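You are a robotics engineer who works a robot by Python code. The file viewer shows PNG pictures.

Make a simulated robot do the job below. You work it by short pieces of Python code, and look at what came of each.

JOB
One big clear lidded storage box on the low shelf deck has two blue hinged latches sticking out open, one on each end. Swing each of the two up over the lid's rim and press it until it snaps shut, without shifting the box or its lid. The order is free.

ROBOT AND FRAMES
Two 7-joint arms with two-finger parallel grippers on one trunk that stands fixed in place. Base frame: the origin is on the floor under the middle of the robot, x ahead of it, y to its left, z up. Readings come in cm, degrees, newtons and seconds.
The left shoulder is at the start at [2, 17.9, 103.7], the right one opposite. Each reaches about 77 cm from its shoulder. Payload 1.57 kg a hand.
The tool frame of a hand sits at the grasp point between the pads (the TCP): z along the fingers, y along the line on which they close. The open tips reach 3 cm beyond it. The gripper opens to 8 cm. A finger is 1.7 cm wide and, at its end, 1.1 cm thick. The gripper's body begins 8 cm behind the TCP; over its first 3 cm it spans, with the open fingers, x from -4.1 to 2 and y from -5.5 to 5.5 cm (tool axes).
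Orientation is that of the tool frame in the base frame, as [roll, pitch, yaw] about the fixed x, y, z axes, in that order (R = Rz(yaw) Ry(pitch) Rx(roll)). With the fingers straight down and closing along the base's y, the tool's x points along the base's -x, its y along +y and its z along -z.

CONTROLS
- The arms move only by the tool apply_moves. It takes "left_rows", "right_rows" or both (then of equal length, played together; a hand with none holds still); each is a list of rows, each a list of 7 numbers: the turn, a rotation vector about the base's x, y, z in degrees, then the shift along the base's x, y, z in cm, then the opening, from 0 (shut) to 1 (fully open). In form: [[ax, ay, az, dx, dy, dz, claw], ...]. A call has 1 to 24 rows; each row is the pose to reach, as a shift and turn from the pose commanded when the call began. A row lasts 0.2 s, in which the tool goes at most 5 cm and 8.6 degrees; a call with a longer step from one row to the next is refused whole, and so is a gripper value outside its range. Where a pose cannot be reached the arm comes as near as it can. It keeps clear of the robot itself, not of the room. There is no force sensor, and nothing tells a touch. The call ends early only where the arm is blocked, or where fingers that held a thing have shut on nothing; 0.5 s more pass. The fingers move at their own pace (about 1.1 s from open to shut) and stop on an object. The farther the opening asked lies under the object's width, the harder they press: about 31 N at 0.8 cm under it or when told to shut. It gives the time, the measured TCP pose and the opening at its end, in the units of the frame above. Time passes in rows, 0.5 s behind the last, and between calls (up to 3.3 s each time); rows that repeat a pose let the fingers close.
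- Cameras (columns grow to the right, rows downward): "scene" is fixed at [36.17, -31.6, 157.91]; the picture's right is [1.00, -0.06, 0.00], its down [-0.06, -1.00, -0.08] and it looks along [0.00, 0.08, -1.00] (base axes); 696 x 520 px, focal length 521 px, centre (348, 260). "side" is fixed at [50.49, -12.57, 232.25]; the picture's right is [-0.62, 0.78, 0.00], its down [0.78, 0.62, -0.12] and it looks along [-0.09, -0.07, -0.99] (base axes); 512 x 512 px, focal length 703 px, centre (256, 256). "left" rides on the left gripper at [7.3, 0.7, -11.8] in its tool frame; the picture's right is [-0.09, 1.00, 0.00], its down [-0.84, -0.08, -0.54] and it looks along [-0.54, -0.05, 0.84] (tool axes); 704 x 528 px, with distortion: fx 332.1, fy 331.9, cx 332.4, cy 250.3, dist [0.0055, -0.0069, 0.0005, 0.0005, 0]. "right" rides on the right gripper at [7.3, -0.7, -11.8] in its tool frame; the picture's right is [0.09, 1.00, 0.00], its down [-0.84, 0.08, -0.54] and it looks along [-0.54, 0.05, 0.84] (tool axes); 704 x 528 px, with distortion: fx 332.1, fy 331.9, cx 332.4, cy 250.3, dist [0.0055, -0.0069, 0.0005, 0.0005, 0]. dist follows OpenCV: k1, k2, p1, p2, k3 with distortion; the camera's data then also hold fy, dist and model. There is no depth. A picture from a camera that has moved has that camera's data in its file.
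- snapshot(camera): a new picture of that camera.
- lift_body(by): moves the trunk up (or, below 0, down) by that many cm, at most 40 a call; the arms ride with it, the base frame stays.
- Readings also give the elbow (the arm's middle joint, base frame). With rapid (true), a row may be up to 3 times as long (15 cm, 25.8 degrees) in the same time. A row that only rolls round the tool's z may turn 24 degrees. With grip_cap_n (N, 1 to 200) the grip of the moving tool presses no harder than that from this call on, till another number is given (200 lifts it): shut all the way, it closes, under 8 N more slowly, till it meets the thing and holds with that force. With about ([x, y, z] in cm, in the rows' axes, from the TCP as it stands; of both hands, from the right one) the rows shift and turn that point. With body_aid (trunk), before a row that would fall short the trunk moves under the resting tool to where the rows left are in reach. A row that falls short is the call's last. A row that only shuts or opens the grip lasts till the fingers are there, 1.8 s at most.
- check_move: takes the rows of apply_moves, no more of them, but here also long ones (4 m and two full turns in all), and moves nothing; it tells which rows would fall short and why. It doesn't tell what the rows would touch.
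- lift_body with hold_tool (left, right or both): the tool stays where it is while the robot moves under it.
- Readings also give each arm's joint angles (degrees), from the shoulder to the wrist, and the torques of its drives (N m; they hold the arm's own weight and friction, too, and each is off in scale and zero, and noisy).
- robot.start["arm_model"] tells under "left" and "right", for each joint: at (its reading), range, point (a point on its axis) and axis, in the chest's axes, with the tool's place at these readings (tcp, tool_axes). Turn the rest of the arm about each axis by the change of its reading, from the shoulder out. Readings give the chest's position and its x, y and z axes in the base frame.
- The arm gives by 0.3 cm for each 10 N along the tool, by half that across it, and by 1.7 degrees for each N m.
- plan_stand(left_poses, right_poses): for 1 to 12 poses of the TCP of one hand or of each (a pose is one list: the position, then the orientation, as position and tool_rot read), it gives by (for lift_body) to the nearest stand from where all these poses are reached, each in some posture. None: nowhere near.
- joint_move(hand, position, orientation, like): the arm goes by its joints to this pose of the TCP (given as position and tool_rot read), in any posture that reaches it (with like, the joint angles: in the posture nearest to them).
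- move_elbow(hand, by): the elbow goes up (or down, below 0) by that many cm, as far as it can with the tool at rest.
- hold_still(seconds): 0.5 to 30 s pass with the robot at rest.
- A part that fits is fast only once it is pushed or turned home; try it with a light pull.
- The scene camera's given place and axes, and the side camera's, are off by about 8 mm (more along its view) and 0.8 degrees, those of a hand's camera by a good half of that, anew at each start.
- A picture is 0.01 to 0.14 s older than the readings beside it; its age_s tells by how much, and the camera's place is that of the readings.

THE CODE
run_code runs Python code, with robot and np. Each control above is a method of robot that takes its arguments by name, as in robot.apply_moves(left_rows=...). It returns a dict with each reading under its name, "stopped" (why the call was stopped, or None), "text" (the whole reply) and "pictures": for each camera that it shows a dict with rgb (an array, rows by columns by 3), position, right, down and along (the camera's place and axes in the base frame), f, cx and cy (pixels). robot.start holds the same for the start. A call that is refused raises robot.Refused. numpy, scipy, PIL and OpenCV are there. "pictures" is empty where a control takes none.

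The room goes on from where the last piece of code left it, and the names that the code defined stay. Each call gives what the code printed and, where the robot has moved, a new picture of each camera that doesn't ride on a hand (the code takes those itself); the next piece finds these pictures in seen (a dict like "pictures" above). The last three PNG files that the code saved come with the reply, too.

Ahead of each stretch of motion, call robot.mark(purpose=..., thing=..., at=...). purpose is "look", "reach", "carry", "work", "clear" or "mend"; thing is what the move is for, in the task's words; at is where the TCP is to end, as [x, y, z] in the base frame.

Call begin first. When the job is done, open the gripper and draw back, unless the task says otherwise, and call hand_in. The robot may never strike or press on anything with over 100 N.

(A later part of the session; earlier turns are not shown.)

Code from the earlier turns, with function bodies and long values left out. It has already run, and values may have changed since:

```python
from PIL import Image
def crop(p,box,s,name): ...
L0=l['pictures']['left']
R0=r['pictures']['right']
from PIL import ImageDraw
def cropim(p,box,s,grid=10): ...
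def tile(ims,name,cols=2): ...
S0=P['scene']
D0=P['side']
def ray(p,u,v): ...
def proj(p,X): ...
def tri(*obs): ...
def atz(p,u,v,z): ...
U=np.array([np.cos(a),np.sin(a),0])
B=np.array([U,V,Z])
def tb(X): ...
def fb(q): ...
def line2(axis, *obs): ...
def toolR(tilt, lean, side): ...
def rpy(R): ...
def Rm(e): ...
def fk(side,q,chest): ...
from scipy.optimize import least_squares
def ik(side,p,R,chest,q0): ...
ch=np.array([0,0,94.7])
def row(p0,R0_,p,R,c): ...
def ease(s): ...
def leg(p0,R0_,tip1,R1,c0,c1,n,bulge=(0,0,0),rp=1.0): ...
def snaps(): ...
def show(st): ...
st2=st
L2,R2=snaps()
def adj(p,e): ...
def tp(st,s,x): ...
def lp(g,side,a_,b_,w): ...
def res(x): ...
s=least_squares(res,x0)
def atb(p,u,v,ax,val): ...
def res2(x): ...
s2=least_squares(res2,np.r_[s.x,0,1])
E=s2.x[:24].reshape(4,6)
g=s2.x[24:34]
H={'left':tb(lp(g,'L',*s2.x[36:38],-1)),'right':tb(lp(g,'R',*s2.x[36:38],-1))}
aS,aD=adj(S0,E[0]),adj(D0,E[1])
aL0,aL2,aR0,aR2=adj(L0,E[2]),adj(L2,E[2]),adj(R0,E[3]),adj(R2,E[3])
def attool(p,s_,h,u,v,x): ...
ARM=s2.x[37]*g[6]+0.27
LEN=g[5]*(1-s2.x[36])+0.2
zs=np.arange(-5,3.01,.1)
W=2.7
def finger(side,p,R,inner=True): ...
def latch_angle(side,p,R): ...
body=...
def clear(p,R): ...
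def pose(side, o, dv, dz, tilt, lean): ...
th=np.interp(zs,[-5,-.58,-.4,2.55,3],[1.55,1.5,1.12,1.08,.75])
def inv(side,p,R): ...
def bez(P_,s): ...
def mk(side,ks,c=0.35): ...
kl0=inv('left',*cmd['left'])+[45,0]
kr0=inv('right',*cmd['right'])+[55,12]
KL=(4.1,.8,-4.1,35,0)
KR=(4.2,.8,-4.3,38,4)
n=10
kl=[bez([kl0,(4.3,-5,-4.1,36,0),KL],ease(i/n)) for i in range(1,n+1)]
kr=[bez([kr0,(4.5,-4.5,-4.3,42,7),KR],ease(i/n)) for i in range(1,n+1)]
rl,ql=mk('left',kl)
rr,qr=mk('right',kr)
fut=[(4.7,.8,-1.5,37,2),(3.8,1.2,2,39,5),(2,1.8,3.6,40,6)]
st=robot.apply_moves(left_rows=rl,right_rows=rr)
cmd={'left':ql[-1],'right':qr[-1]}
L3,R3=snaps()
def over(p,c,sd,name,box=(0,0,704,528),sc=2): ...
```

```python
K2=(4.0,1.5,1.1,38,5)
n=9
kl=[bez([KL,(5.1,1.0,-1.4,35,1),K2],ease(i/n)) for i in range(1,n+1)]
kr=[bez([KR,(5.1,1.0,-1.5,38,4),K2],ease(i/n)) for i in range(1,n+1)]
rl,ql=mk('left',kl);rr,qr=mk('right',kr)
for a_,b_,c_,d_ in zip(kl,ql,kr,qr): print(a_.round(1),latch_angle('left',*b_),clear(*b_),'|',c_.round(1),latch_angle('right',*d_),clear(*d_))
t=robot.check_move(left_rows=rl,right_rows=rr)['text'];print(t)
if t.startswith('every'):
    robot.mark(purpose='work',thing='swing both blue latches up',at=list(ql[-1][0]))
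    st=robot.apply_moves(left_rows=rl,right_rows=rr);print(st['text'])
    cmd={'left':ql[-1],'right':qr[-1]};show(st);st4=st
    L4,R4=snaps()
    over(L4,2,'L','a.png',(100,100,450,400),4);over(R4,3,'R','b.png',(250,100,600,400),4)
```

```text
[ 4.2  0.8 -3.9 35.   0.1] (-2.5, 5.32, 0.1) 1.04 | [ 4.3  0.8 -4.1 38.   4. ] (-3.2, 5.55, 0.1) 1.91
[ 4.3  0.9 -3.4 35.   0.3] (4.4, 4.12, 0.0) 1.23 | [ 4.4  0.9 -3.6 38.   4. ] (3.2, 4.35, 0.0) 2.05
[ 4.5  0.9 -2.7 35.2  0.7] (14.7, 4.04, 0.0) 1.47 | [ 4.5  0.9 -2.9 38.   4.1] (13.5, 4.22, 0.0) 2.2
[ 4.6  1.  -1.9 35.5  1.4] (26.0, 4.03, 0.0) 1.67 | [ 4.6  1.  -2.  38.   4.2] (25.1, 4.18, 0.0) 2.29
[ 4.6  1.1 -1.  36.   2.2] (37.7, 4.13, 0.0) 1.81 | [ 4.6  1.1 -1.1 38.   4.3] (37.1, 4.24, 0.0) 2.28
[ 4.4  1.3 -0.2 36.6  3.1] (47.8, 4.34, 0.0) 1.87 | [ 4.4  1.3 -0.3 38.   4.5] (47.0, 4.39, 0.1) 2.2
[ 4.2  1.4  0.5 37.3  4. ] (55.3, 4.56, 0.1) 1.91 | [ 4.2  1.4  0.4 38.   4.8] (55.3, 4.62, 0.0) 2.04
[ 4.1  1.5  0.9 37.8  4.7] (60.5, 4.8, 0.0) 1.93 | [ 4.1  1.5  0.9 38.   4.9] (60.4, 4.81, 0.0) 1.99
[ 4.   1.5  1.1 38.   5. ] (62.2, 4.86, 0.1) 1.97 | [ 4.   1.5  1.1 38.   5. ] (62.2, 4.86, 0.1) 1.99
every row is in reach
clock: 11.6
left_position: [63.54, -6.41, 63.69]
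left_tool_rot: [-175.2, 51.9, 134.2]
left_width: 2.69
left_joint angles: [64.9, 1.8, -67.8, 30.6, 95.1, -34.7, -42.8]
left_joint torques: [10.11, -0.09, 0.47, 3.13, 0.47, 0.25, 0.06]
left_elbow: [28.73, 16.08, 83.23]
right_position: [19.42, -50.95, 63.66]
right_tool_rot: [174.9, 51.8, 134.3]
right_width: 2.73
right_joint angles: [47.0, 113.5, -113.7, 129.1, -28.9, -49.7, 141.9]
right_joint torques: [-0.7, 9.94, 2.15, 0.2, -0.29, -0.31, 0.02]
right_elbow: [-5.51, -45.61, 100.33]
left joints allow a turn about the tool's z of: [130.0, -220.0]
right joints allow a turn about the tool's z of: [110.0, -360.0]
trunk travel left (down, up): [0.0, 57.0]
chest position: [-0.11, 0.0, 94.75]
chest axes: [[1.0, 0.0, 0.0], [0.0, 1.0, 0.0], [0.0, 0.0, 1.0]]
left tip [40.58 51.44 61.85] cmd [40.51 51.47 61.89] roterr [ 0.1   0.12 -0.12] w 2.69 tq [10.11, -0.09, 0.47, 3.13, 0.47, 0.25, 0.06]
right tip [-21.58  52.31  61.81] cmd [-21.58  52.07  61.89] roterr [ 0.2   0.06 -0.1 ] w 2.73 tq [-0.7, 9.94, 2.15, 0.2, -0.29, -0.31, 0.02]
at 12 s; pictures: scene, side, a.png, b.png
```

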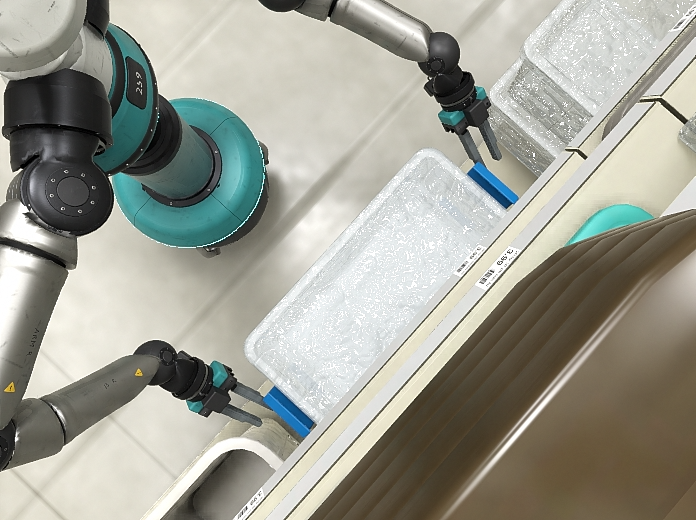

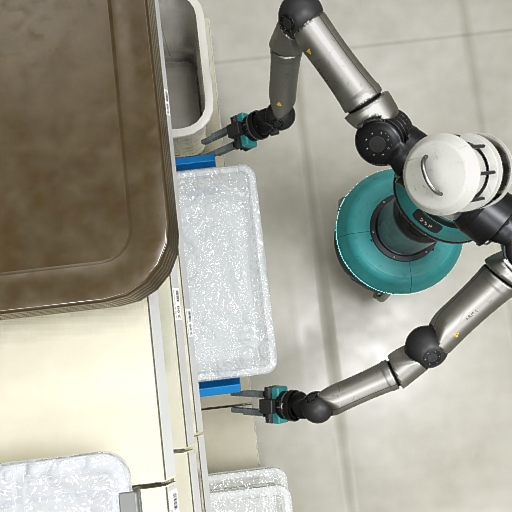

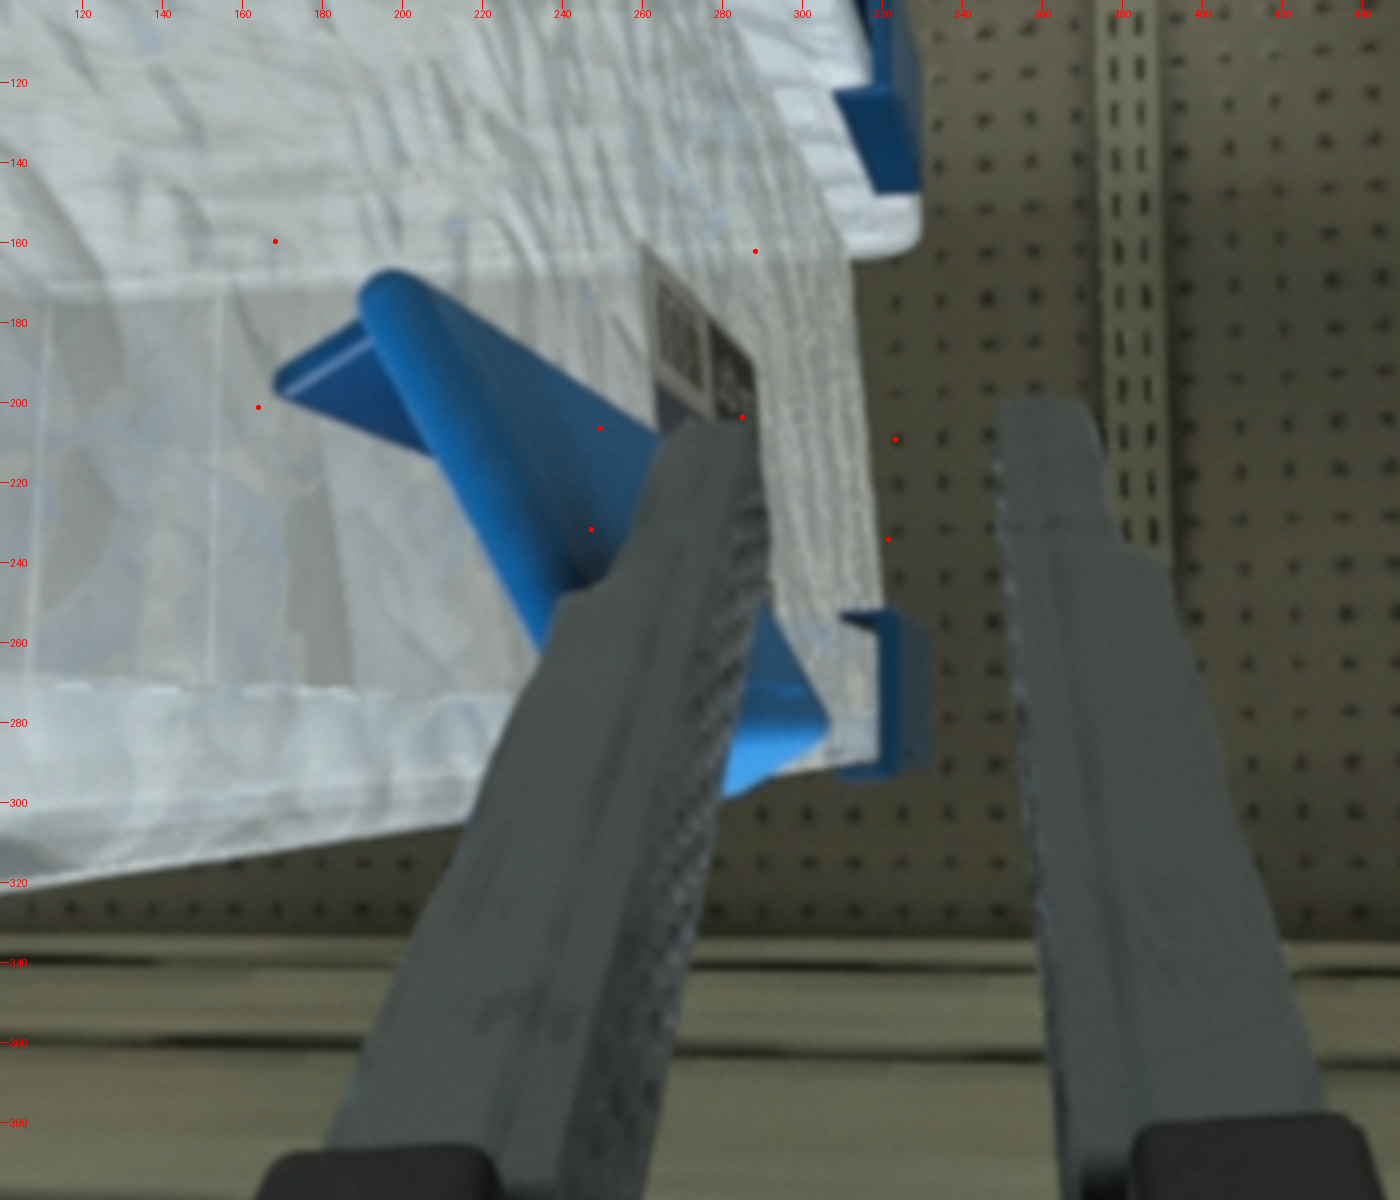

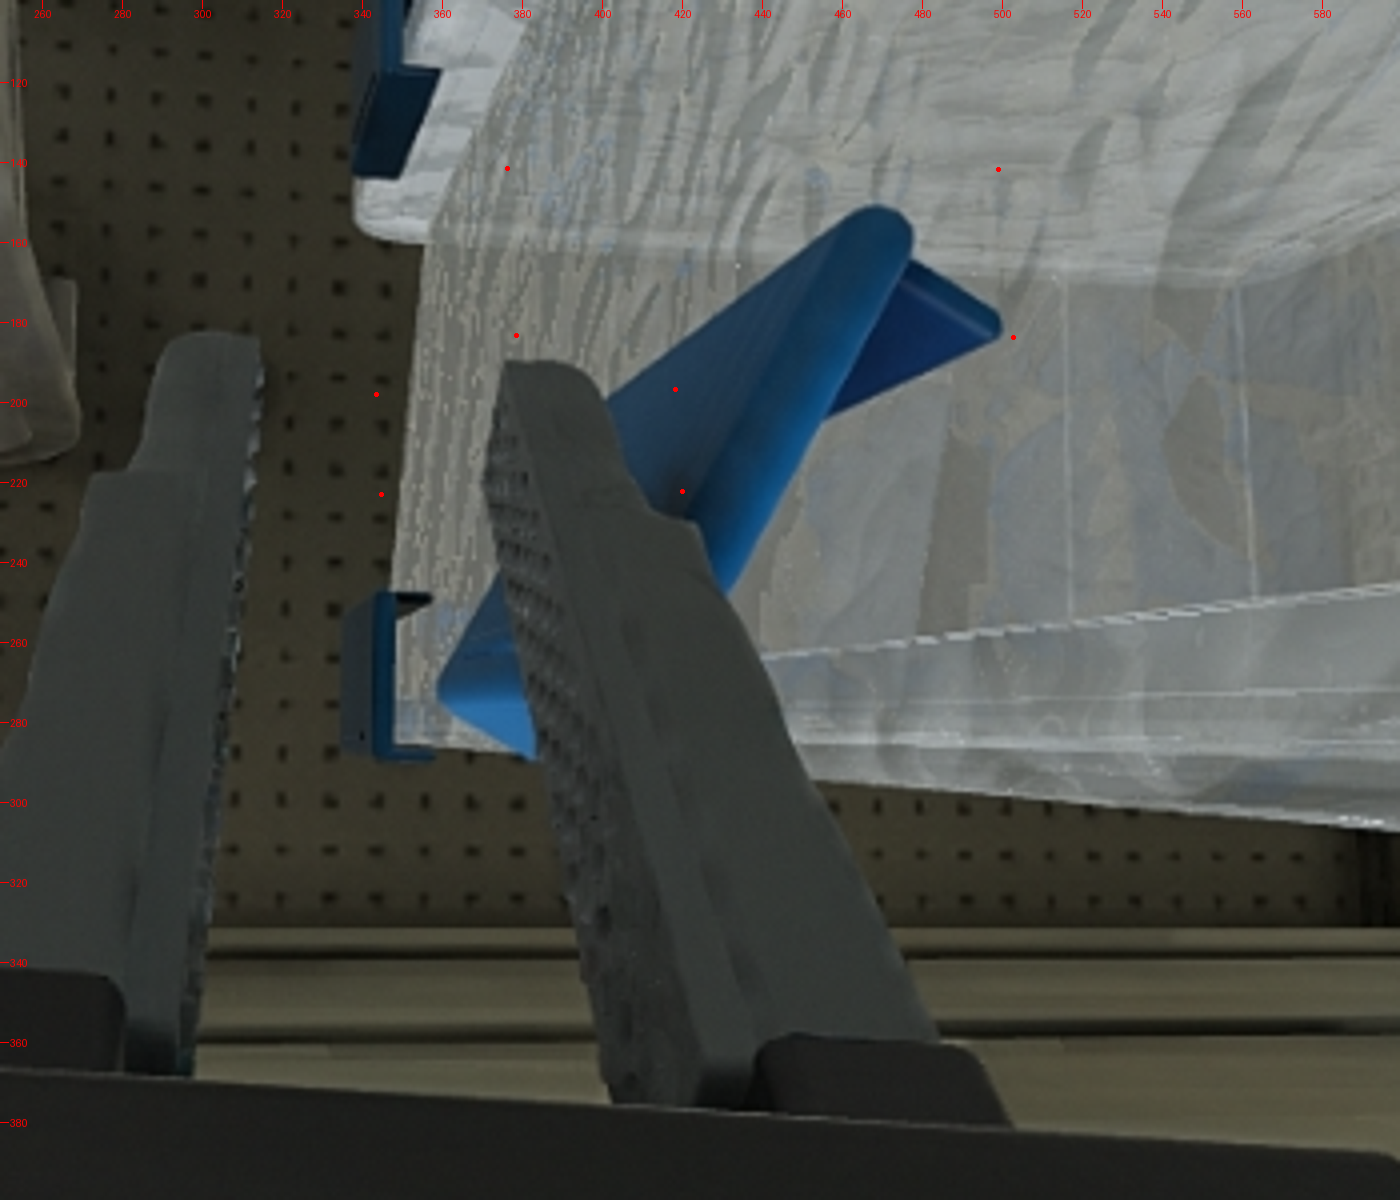

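```python
aL3,aR3,aL4,aR4=adj(L3,E[2]),adj(R3,E[3]),adj(L4,E[2]),adj(R4,E[3])
print('L hinge',[(tb(x),e) for x,e in [tri((aL2,232,187),(aL3,178.5,314),(aL4,171,195))]])
print('R hinge',[(tb(x),e) for x,e in [tri((aR2,416,181),(aR3,492,304),(aR4,497,180))]])
vl,vr=H['left'][1]+.2,H['right'][1]+.2
for p,v_,uvs in((aL4,vl,[(171,195),(197.5,175),(193,183),(234,262)]),(aR4,vr,[(497,180),(469,159),(475,168),(431,247)]),(aL3,vl,[(178.5,314),(178.5,278.5),(299,279),(299,322)]),(aR3,vr,[(492,304),(491,267),(371,272),(374,314)])):
    q=[atb(p,*uv,1,v_) for uv in uvs];d=q[3]-q[2];print(q,np.degrees(np.arctan2(d[2],abs(d[0]))).round(1))
print('rear latch',[atb(aR4,*uv,1,80.5) for uv in [(345,248),(345,288),(357,249),(357,287)]])
print('rear latch',[atb(aL4,*uv,1,80) for uv in [(321.5,253),(321.5,293),(310,254),(309,293)]])
print('lid top',line2(0,(aR4,560,303),(aR2,660,152)))
```

```text
L hinge [(array([33.98, 50.03, 60.8 ]), [0.08, 0.04, 0.08])]
R hinge [(array([-15.15,  50.4 ,  60.91]), [0.09, 0.03, 0.07])]
[array([34.34, 49.61, 60.9 ]), array([35.57, 49.61, 60.06]), array([35.36, 49.61, 60.41]), array([37.28, 49.61, 63.95])] 61.5
[array([-15.36,  50.21,  61.  ]), array([-16.63,  50.21,  60.15]), array([-16.37,  50.21,  60.53]), array([-18.37,  50.21,  64.04])] 60.3
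[array([34.21, 49.61, 60.8 ]), array([34.3 , 49.61, 59.21]), array([39.74, 49.61, 59.62]), array([39.61, 49.61, 61.51])] 86.1
[array([-15.3 ,  50.21,  60.9 ]), array([-15.33,  50.21,  59.25]), array([-20.8 ,  50.21,  59.67]), array([-20.63,  50.21,  61.45])] 84.5
rear latch [array([-17.22,  80.5 ,  61.16]), array([-17.12,  80.5 ,  66.45]), array([-15.6 ,  80.5 ,  61.24]), array([-15.52,  80.5 ,  66.29])]
rear latch [array([36.59, 80.  , 61.23]), array([36.51, 80.  , 66.55]), array([35.02, 80.  , 61.32]), array([34.82, 80.  , 66.53])]
lid top (array([40.65, 65.73]), array([0., 0.]))
at 12 s; pictures: none, as the robot has not moved
```

```python
K3=(1.9,1.7,3.3,40,6)
n=10
kk=[bez([K2,(3.4,1.6,2.9,39.5,5.5),K3],ease(i/n)) for i in range(1,n+1)]
rl,ql=mk('left',kk);rr,qr=mk('right',kk)
t=robot.check_move(left_rows=rl,right_rows=rr)['text'];print(t,[clear(*q) for q in ql])
if t.startswith('every'):
    robot.mark(purpose='work',thing='press both blue latches shut over the rim',at=list(ql[-1][0]))
    st=robot.apply_moves(left_rows=rl,right_rows=rr);print(st['text'])
    cmd={'left':ql[-1],'right':qr[-1]};show(st);st5=st
    L5,R5=snaps()
    over(L5,2,'L','a.png',(100,80,450,380),4);over(R5,3,'R','b.png',(250,80,600,380),4)
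```

```text
every row is in reach [1.99, 2.07, 2.22, 2.43, 2.66, 2.88, 3.01, 3.04, 3.05, 3.06]
clock: 14.0
left_position: [62.29, -8.04, 66.1]
left_tool_rot: [-174.4, 49.7, 134.5]
left_width: 2.69
left_joint angles: [67.5, 4.8, -73.1, 40.8, 88.4, -36.3, -27.2]
left_joint torques: [9.88, -0.15, 0.61, 2.62, 0.51, 0.38, -0.03]
left_elbow: [29.44, 17.48, 84.3]
right_position: [21.0, -49.6, 65.85]
right_tool_rot: [174.2, 50.1, 134.3]
right_width: 2.73
right_joint angles: [45.1, 116.1, -105.8, 133.4, -19.7, -47.3, 134.9]
right_joint torques: [0.1, 9.02, 2.15, 0.17, -0.48, -0.34, 0.07]
right_elbow: [-5.87, -45.4, 101.43]
left joints allow a turn about the tool's z of: [140.0, -200.0]
right joints allow a turn about the tool's z of: [110.0, -360.0]
trunk travel left (down, up): [0.0, 57.0]
chest position: [-0.11, 0.0, 94.75]
chest axes: [[1.0, 0.0, 0.0], [0.0, 1.0, 0.0], [0.0, 0.0, 1.0]]
left tip [38.52 51.66 64.17] cmd [38.39 51.68 64.05] roterr [0.3  0.26 0.33] w 2.69 tq [9.88, -0.15, 0.61, 2.62, 0.51, 0.38, -0.03]
right tip [-19.47  52.39  63.94] cmd [-19.46  52.28  64.05] roterr [-0.1  -0.13 -0.33] w 2.73 tq [0.1, 9.02, 2.15, 0.17, -0.48, -0.34, 0.07]
at 14 s; pictures: scene, side, a.png, b.png
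```

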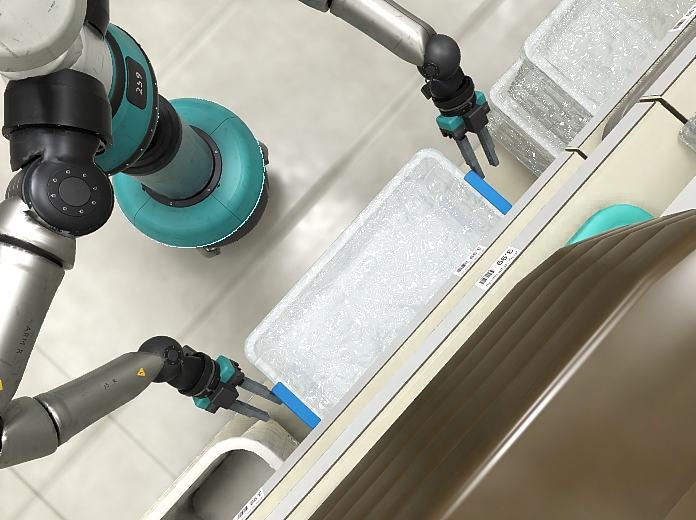

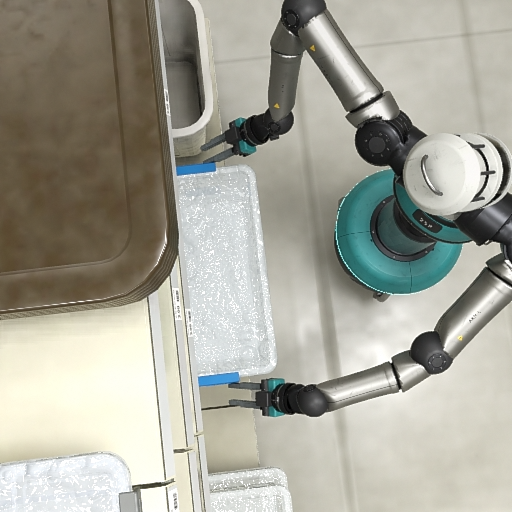

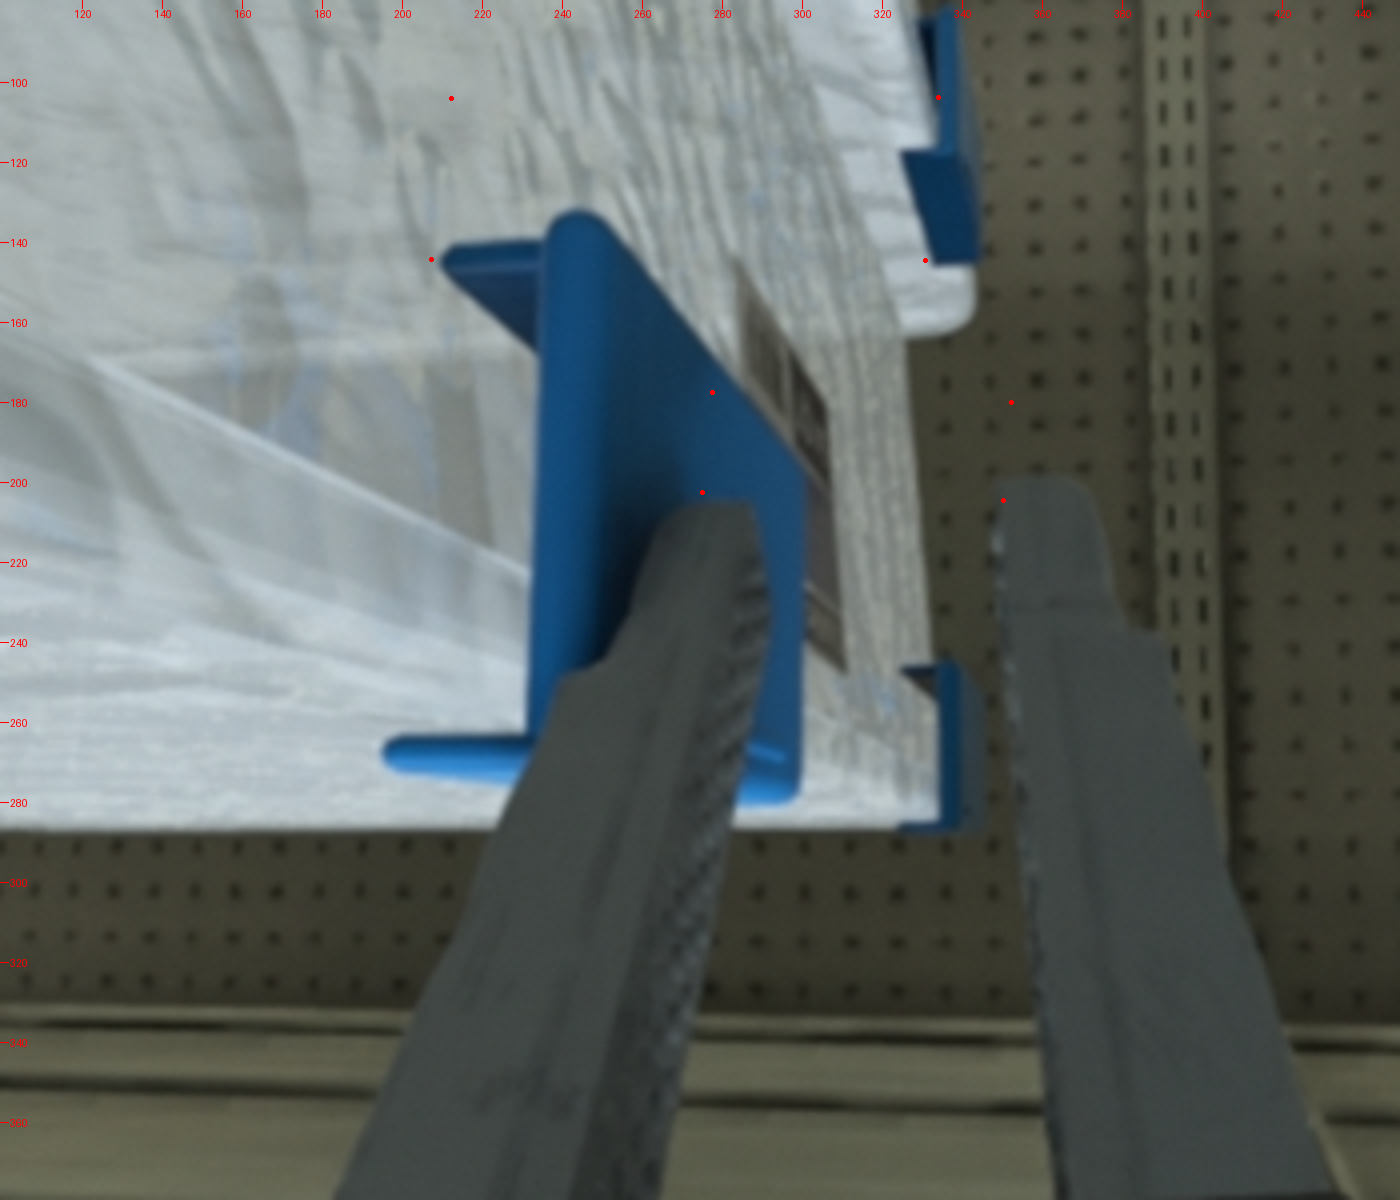

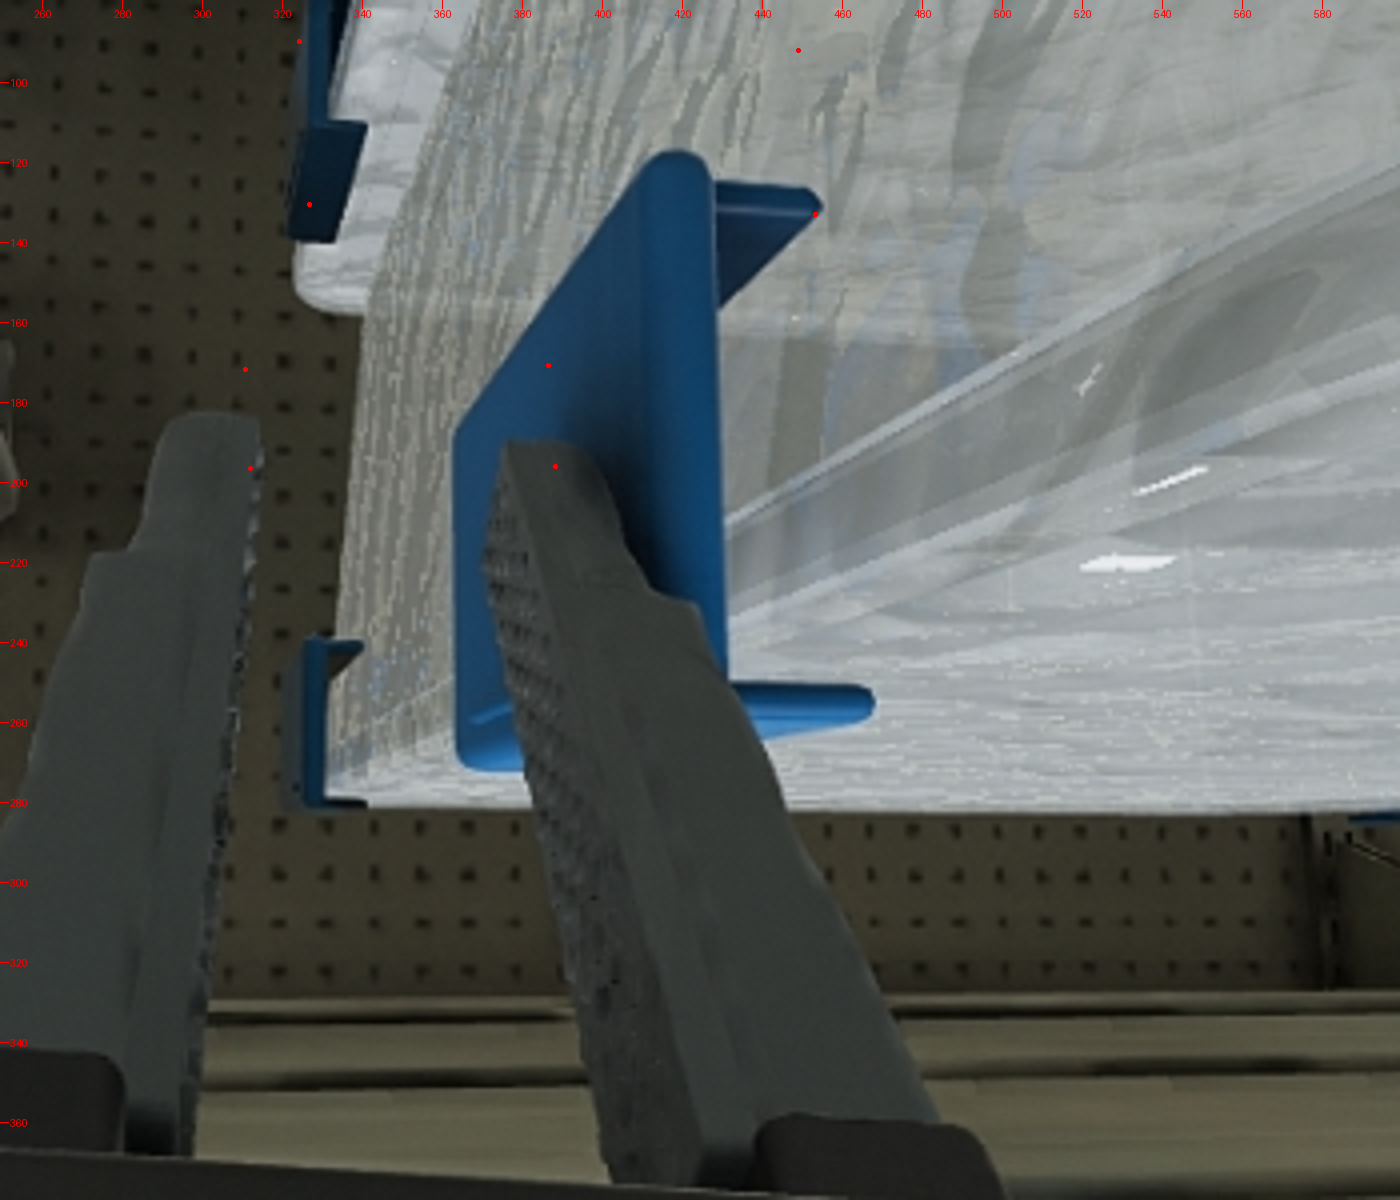

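```python
aL5,aR5=adj(L5,E[2]),adj(R5,E[3])
def edge_angle(p,ap,rows,c0,c1,v_,sg):
    im=p['rgb'].astype(float)[:,:,0];pts=[]
    for r in rows:
        cs=np.arange(c0,c1,1 if c1>c0 else -1);a=im[r,cs];t=(a[:3].mean()+a.min())/2
        i=np.argmax(a<t);c=cs[i-1]+(cs[i]-cs[i-1])*(a[i-1]-t)/(a[i-1]-a[i]);o,d=ray(ap,c,r);o=B@o;d=B@d;pts.append(o+d*(v_-o[1])/d[1])
    pts=np.array(pts);k=np.polyfit(pts[:,2],pts[:,0],1);return round(90-np.degrees(np.arctan(sg*k[0])),1),np.polyval(k,[61,66]).round(2)
print('L',edge_angle(L5,aL5,range(172,258),226,242,vl,1),'rear',edge_angle(L5,aL5,range(258,282),329,339,78.5,1))
print('R',edge_angle(R5,aR5,range(160,245),438,422,vr,-1),'rear',edge_angle(R5,aR5,range(252,277),337,326,79,-1))
for side in('left','right'):
    for s_ in (st4,st5):
        q=np.array(s_[side+'_joint angles']);p,R,pts,axs=fk(side,q,ch);tip=p+2.5*R[:,2]
        print(side,'Nm per 10N outward',(np.cross(tip-pts,(U if side=='left' else -U)*10)*axs).sum(1).round(0)/100,s_[side+'_joint torques'])
S5=seen['scene']
tile([cropim(S0,(400,135,530,235),6),cropim(S5,(400,135,530,235),6),cropim(S0,(225,340,355,440),6),cropim(S5,(225,340,355,440),6)],'a.png')
```

```text
L (np.float64(90.2), array([35.36, 35.34])) rear (np.float64(90.3), array([36.21, 36.18]))
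R (np.float64(90.4), array([-16.28, -16.25])) rear (np.float64(89.3), array([-16.62, -16.68]))
left Nm per 10N outward [ 2.32  6.62  0.65 -3.57 -0.98  1.59  0.  ] [10.11, -0.09, 0.47, 3.13, 0.47, 0.25, 0.06]
left Nm per 10N outward [ 2.16  6.6   0.61 -3.94 -1.23  1.07  0.  ] [9.88, -0.15, 0.61, 2.62, 0.51, 0.38, -0.03]
right Nm per 10N outward [-2.33  4.31 -2.49 -3.79  1.4  -1.45 -0.  ] [-0.7, 9.94, 2.15, 0.2, -0.29, -0.31, 0.02]
right Nm per 10N outward [-2.18  4.19 -2.46 -3.76  1.21 -1.66 -0.  ] [0.1, 9.02, 2.15, 0.17, -0.48, -0.34, 0.07]
at 14 s; pictures: a.png
```

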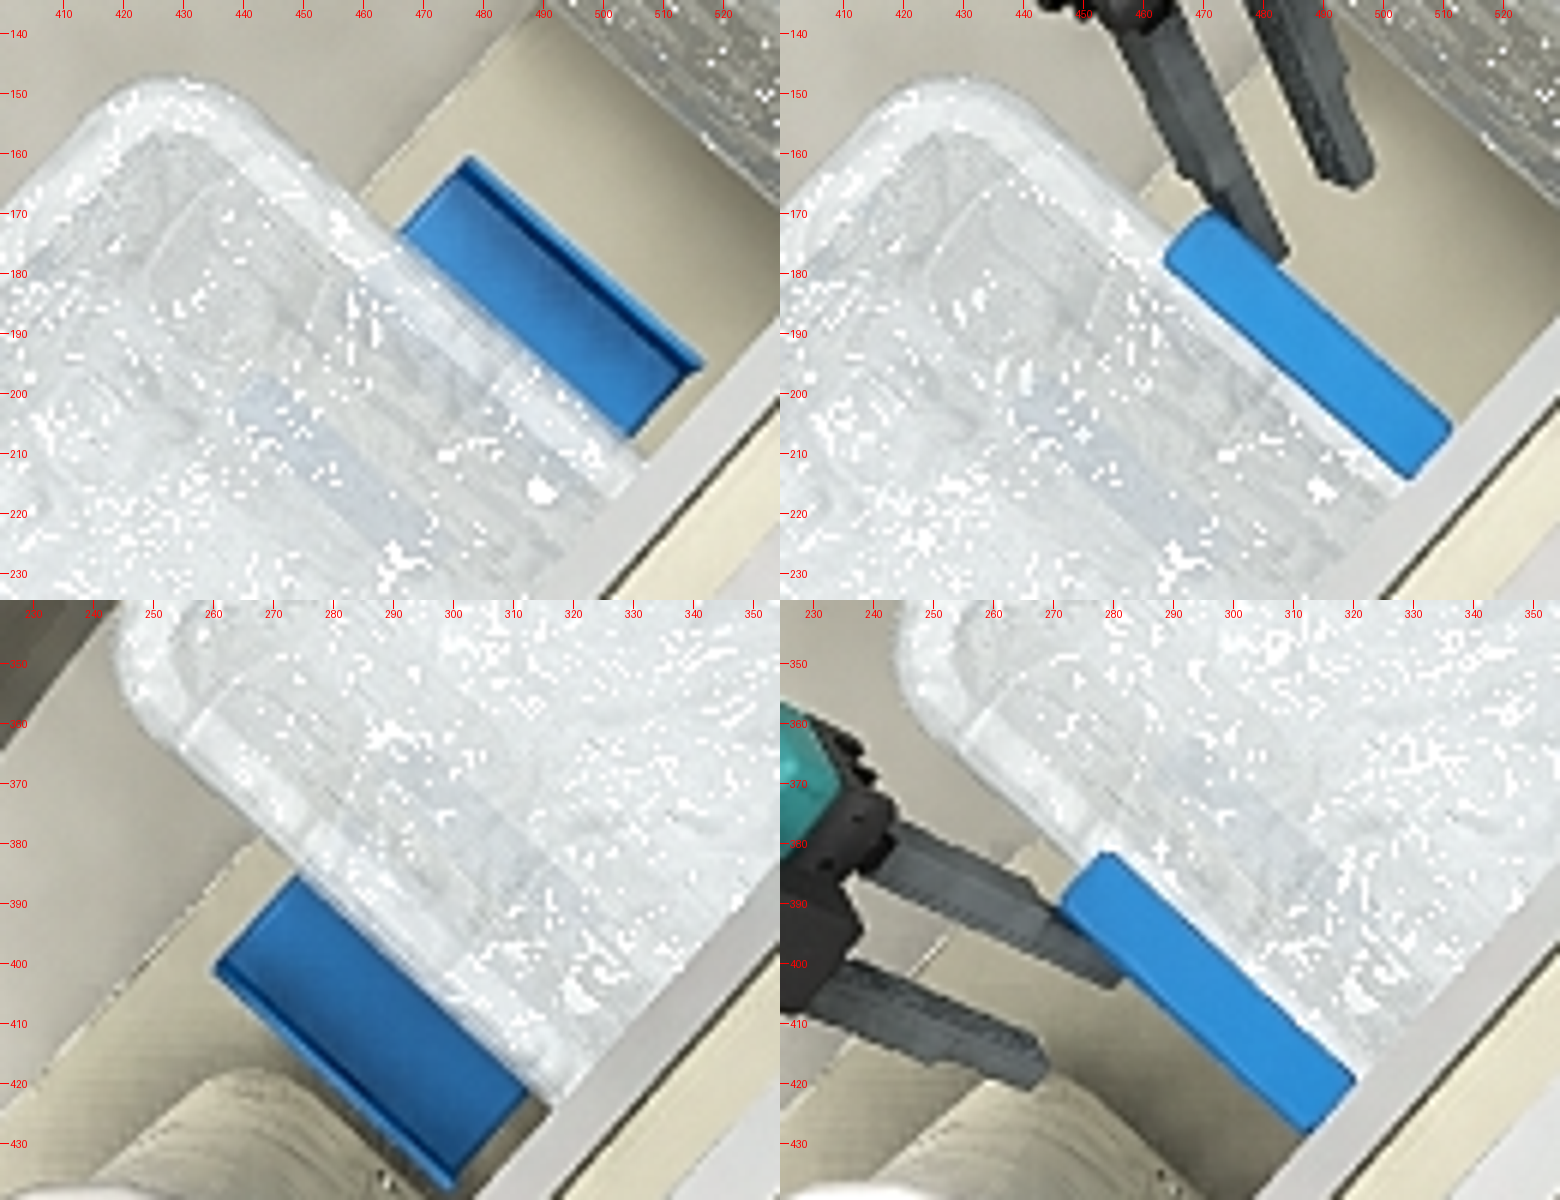

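```python
K4=(1.55,1.7,3.3,40,6)
kk=[bez([K3,K4],i/3) for i in range(1,4)]
rl,ql=mk('left',kk);rr,qr=mk('right',kk)
robot.mark(purpose='work',thing='press both blue latches home',at=list(ql[-1][0]))
st=robot.apply_moves(left_rows=rl,right_rows=rr);print(st['stopped'])
cmd={'left':ql[-1],'right':qr[-1]};show(st);st6=st
L6,R6=snaps();aL6,aR6=adj(L6,E[2]),adj(R6,E[3])
print('L',edge_angle(L6,aL6,range(175,255),228,250,vl,1))
print('R',edge_angle(R6,aR6,range(162,243),436,414,vr,-1))
tile([cropim(L6,(150,100,400,330),3,20),cropim(R6,(270,100,520,330),3,20)],'a.png')
```

```text
None
left tip [38.25 51.66 64.04] cmd [38.04 51.68 64.05] roterr [0.1  0.26 0.53] w 2.63 tq [8.62, -1.14, 0.57, 4.1, 0.56, -0.22, 0.02]
right tip [-19.48  52.3   63.85] cmd [-19.11  52.28  64.05] roterr [ 0.   -0.32 -0.46] w 2.64 tq [0.86, 7.42, 2.73, 1.6, -0.78, 0.18, 0.02]
L (np.float64(90.7), array([35.21, 35.15]))
R (np.float64(90.7), array([-16.22, -16.16]))
at 15 s; pictures: scene, side, a.png
```

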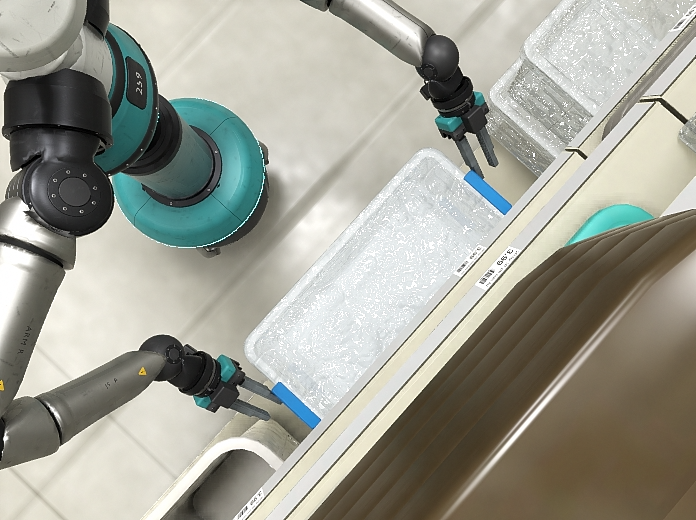

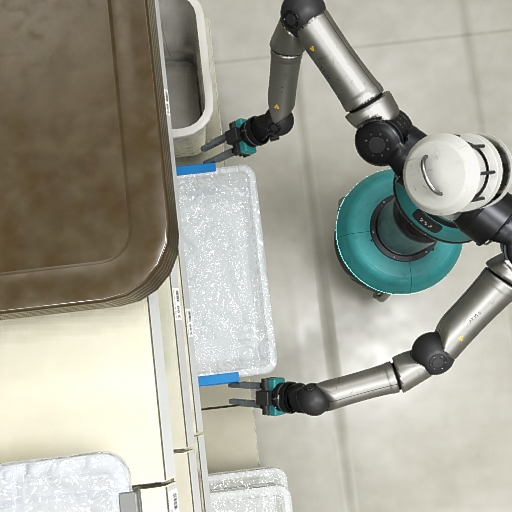

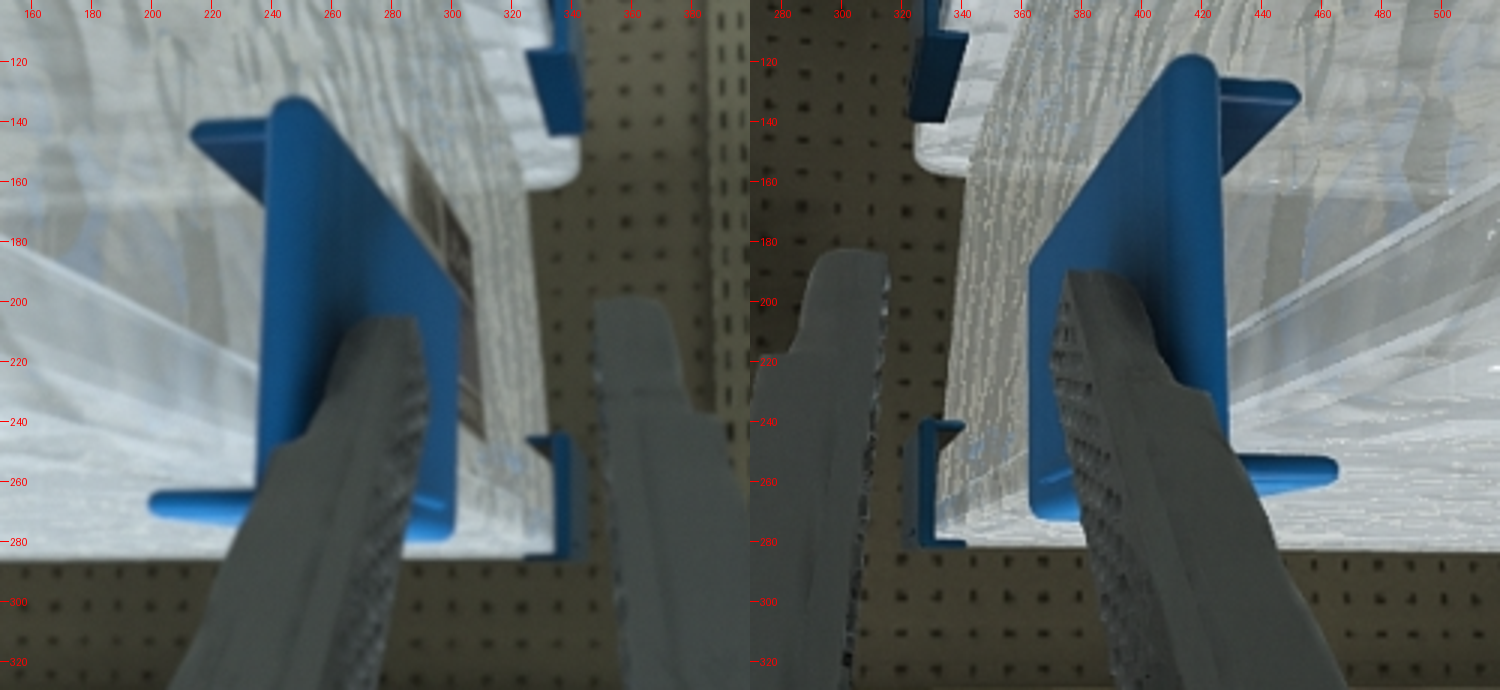

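```python
K5=(0.95,1.7,3.3,40,6)
kk=[bez([K4,K5],i/3) for i in range(1,4)]
rl,ql=mk('left',kk);rr,qr=mk('right',kk)
robot.mark(purpose='work',thing='press both blue latches home',at=list(ql[-1][0]))
st=robot.apply_moves(left_rows=rl,right_rows=rr);print(st['stopped'])
cmd={'left':ql[-1],'right':qr[-1]};show(st);st7=st
L7,R7=snaps();aL7,aR7=adj(L7,E[2]),adj(R7,E[3])
print('L',edge_angle(L7,aL7,range(178,255),228,255,vl,1))
print('R',edge_angle(R7,aR7,range(165,243),436,410,vr,-1))
tile([cropim(L7,(150,100,400,330),3,20),cropim(R7,(270,100,520,330),3,20)],'a.png')
n=12
kl=[bez([K5,(6,1.5,4,40,4),(8,-9,9,48,0)],ease(i/n)) for i in range(1,n+1)]
kr=[bez([K5,(6,1.5,4,42,6),(12,-4,9,58,10)],ease(i/n)) for i in range(1,n+1)]
cs=list(np.interp(range(1,n+1),[4,11],[.35,1]))
rl,ql=mk('left',kl,cs);rr,qr=mk('right',kr,cs)
print(robot.check_move(left_rows=rl,right_rows=rr)['text'],[clear(*q) for q in ql],[clear(*q) for q in qr])
print([round(np.linalg.norm(p-21*R[:,2]-[2,-17.9,94.7]),1) for p,R in qr])
```

```text
None
left tip [38.29 51.65 64.25] cmd [37.44 51.68 64.05] roterr [0.   0.51 1.33] w 2.73 tq [7.77, -5.22, 0.37, 8.36, 1.45, -0.8, -0.01]
right tip [-19.37  52.37  63.94] cmd [-18.51  52.28  64.05] roterr [ 0.2  -0.97 -0.73] w 2.69 tq [3.32, 3.47, 4.77, 4.03, -1.81, 1.15, 0.03]
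L (np.float64(90.8), array([35.24, 35.17]))
R (np.float64(90.7), array([-16.23, -16.16]))
every row is in reach [2.98, 3.13, 3.53, 4.22, 5.14, 6.33, 7.72, 9.26, 10.83, 12.24, 13.24, 13.62] [2.99, 3.2, 3.74, 4.61, 5.85, 7.46, 9.31, 11.25, 13.06, 14.55, 15.57, 15.95]
[np.float64(27.0), np.float64(27.1), np.float64(27.3), np.float64(27.5), np.float64(27.7), np.float64(28.0), np.float64(28.3), np.float64(28.8), np.float64(29.3), np.float64(29.9), np.float64(30.3), np.float64(30.5)]
at 16 s; pictures: scene, side, a.png
```

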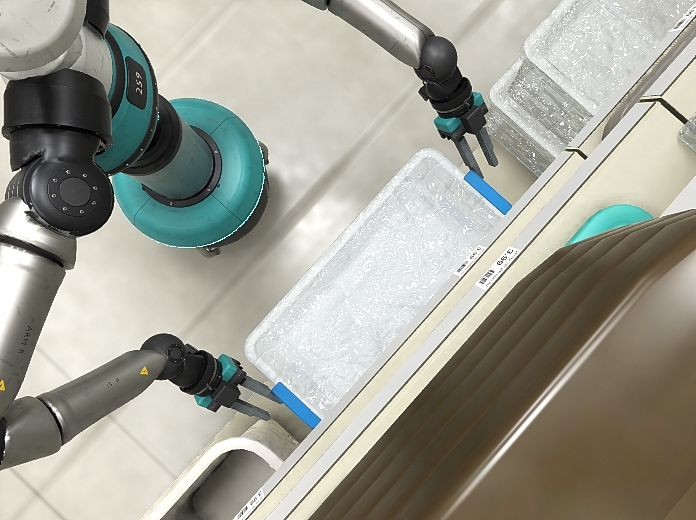

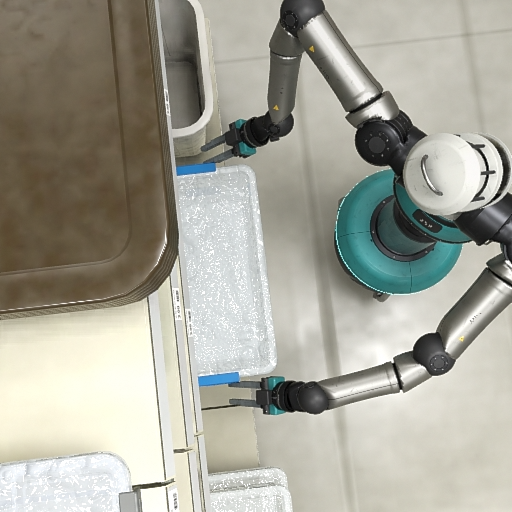

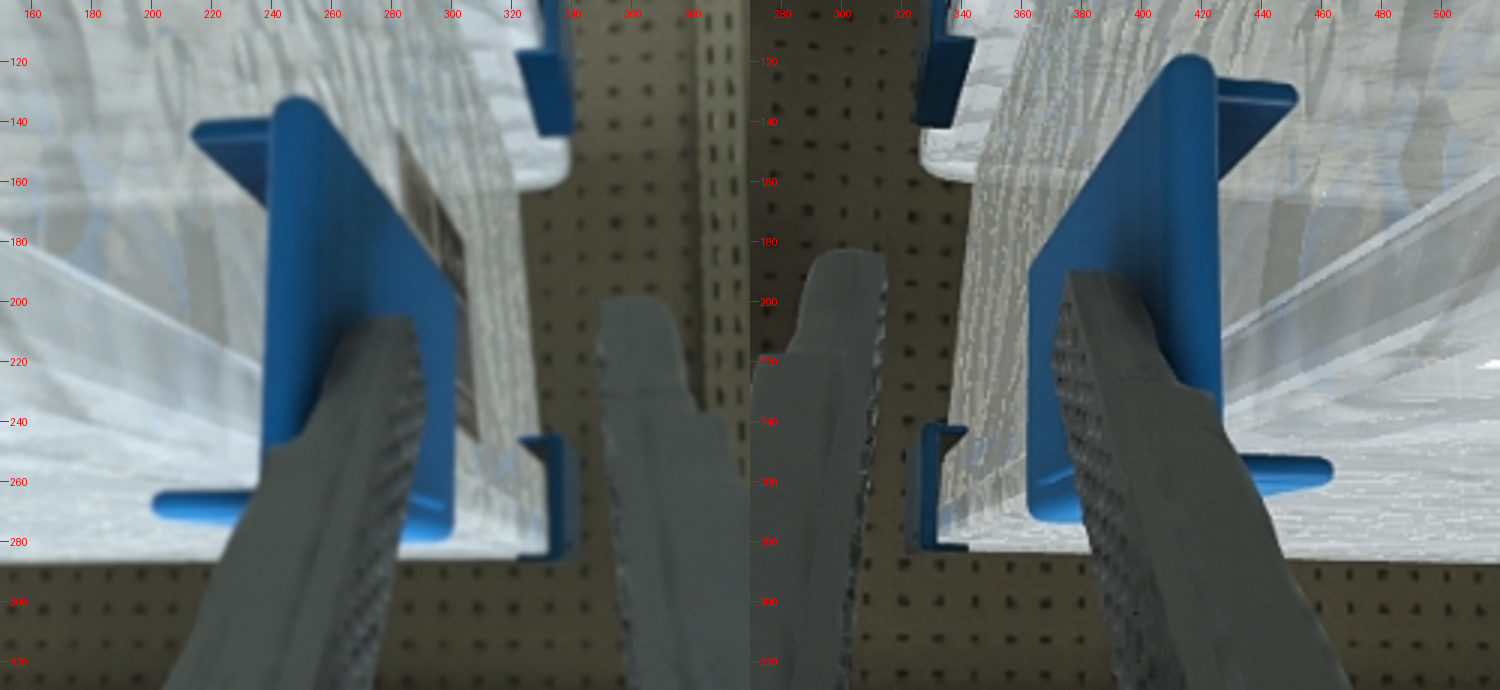

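```python
robot.mark(purpose='clear',thing='the latched storage box',at=list(ql[-1][0]))
st=robot.apply_moves(left_rows=rl,right_rows=rr);print(st['stopped'])
cmd={'left':ql[-1],'right':qr[-1]};show(st)
L8,R8=snaps();S8=robot.snapshot(camera='scene')['pictures']['scene']
tile([Image.fromarray(L8['rgb']),Image.fromarray(R8['rgb'])],'a.png')
tile([cropim(S5,(400,135,530,235),6),cropim(S8,(400,135,530,235),6),cropim(S5,(225,340,355,440),6),cropim(S8,(225,340,355,440),6)],'b.png')
```

```text
None
left tip [44.64 40.6  69.94] cmd [44.56 40.74 69.86] roterr [0.3  0.22 0.12] w 7.99 tq [9.32, 0.78, 2.82, 1.25, 0.25, 0.43, 0.04]
right tip [-29.38  46.5   69.33] cmd [-29.51  46.49  69.46] roterr [0.   0.17 0.13] w 8.0 tq [-3.75, 9.94, 2.05, -1.19, -0.02, -0.23, 0.03]
at 19 s; pictures: scene, side, a.png, b.png
```

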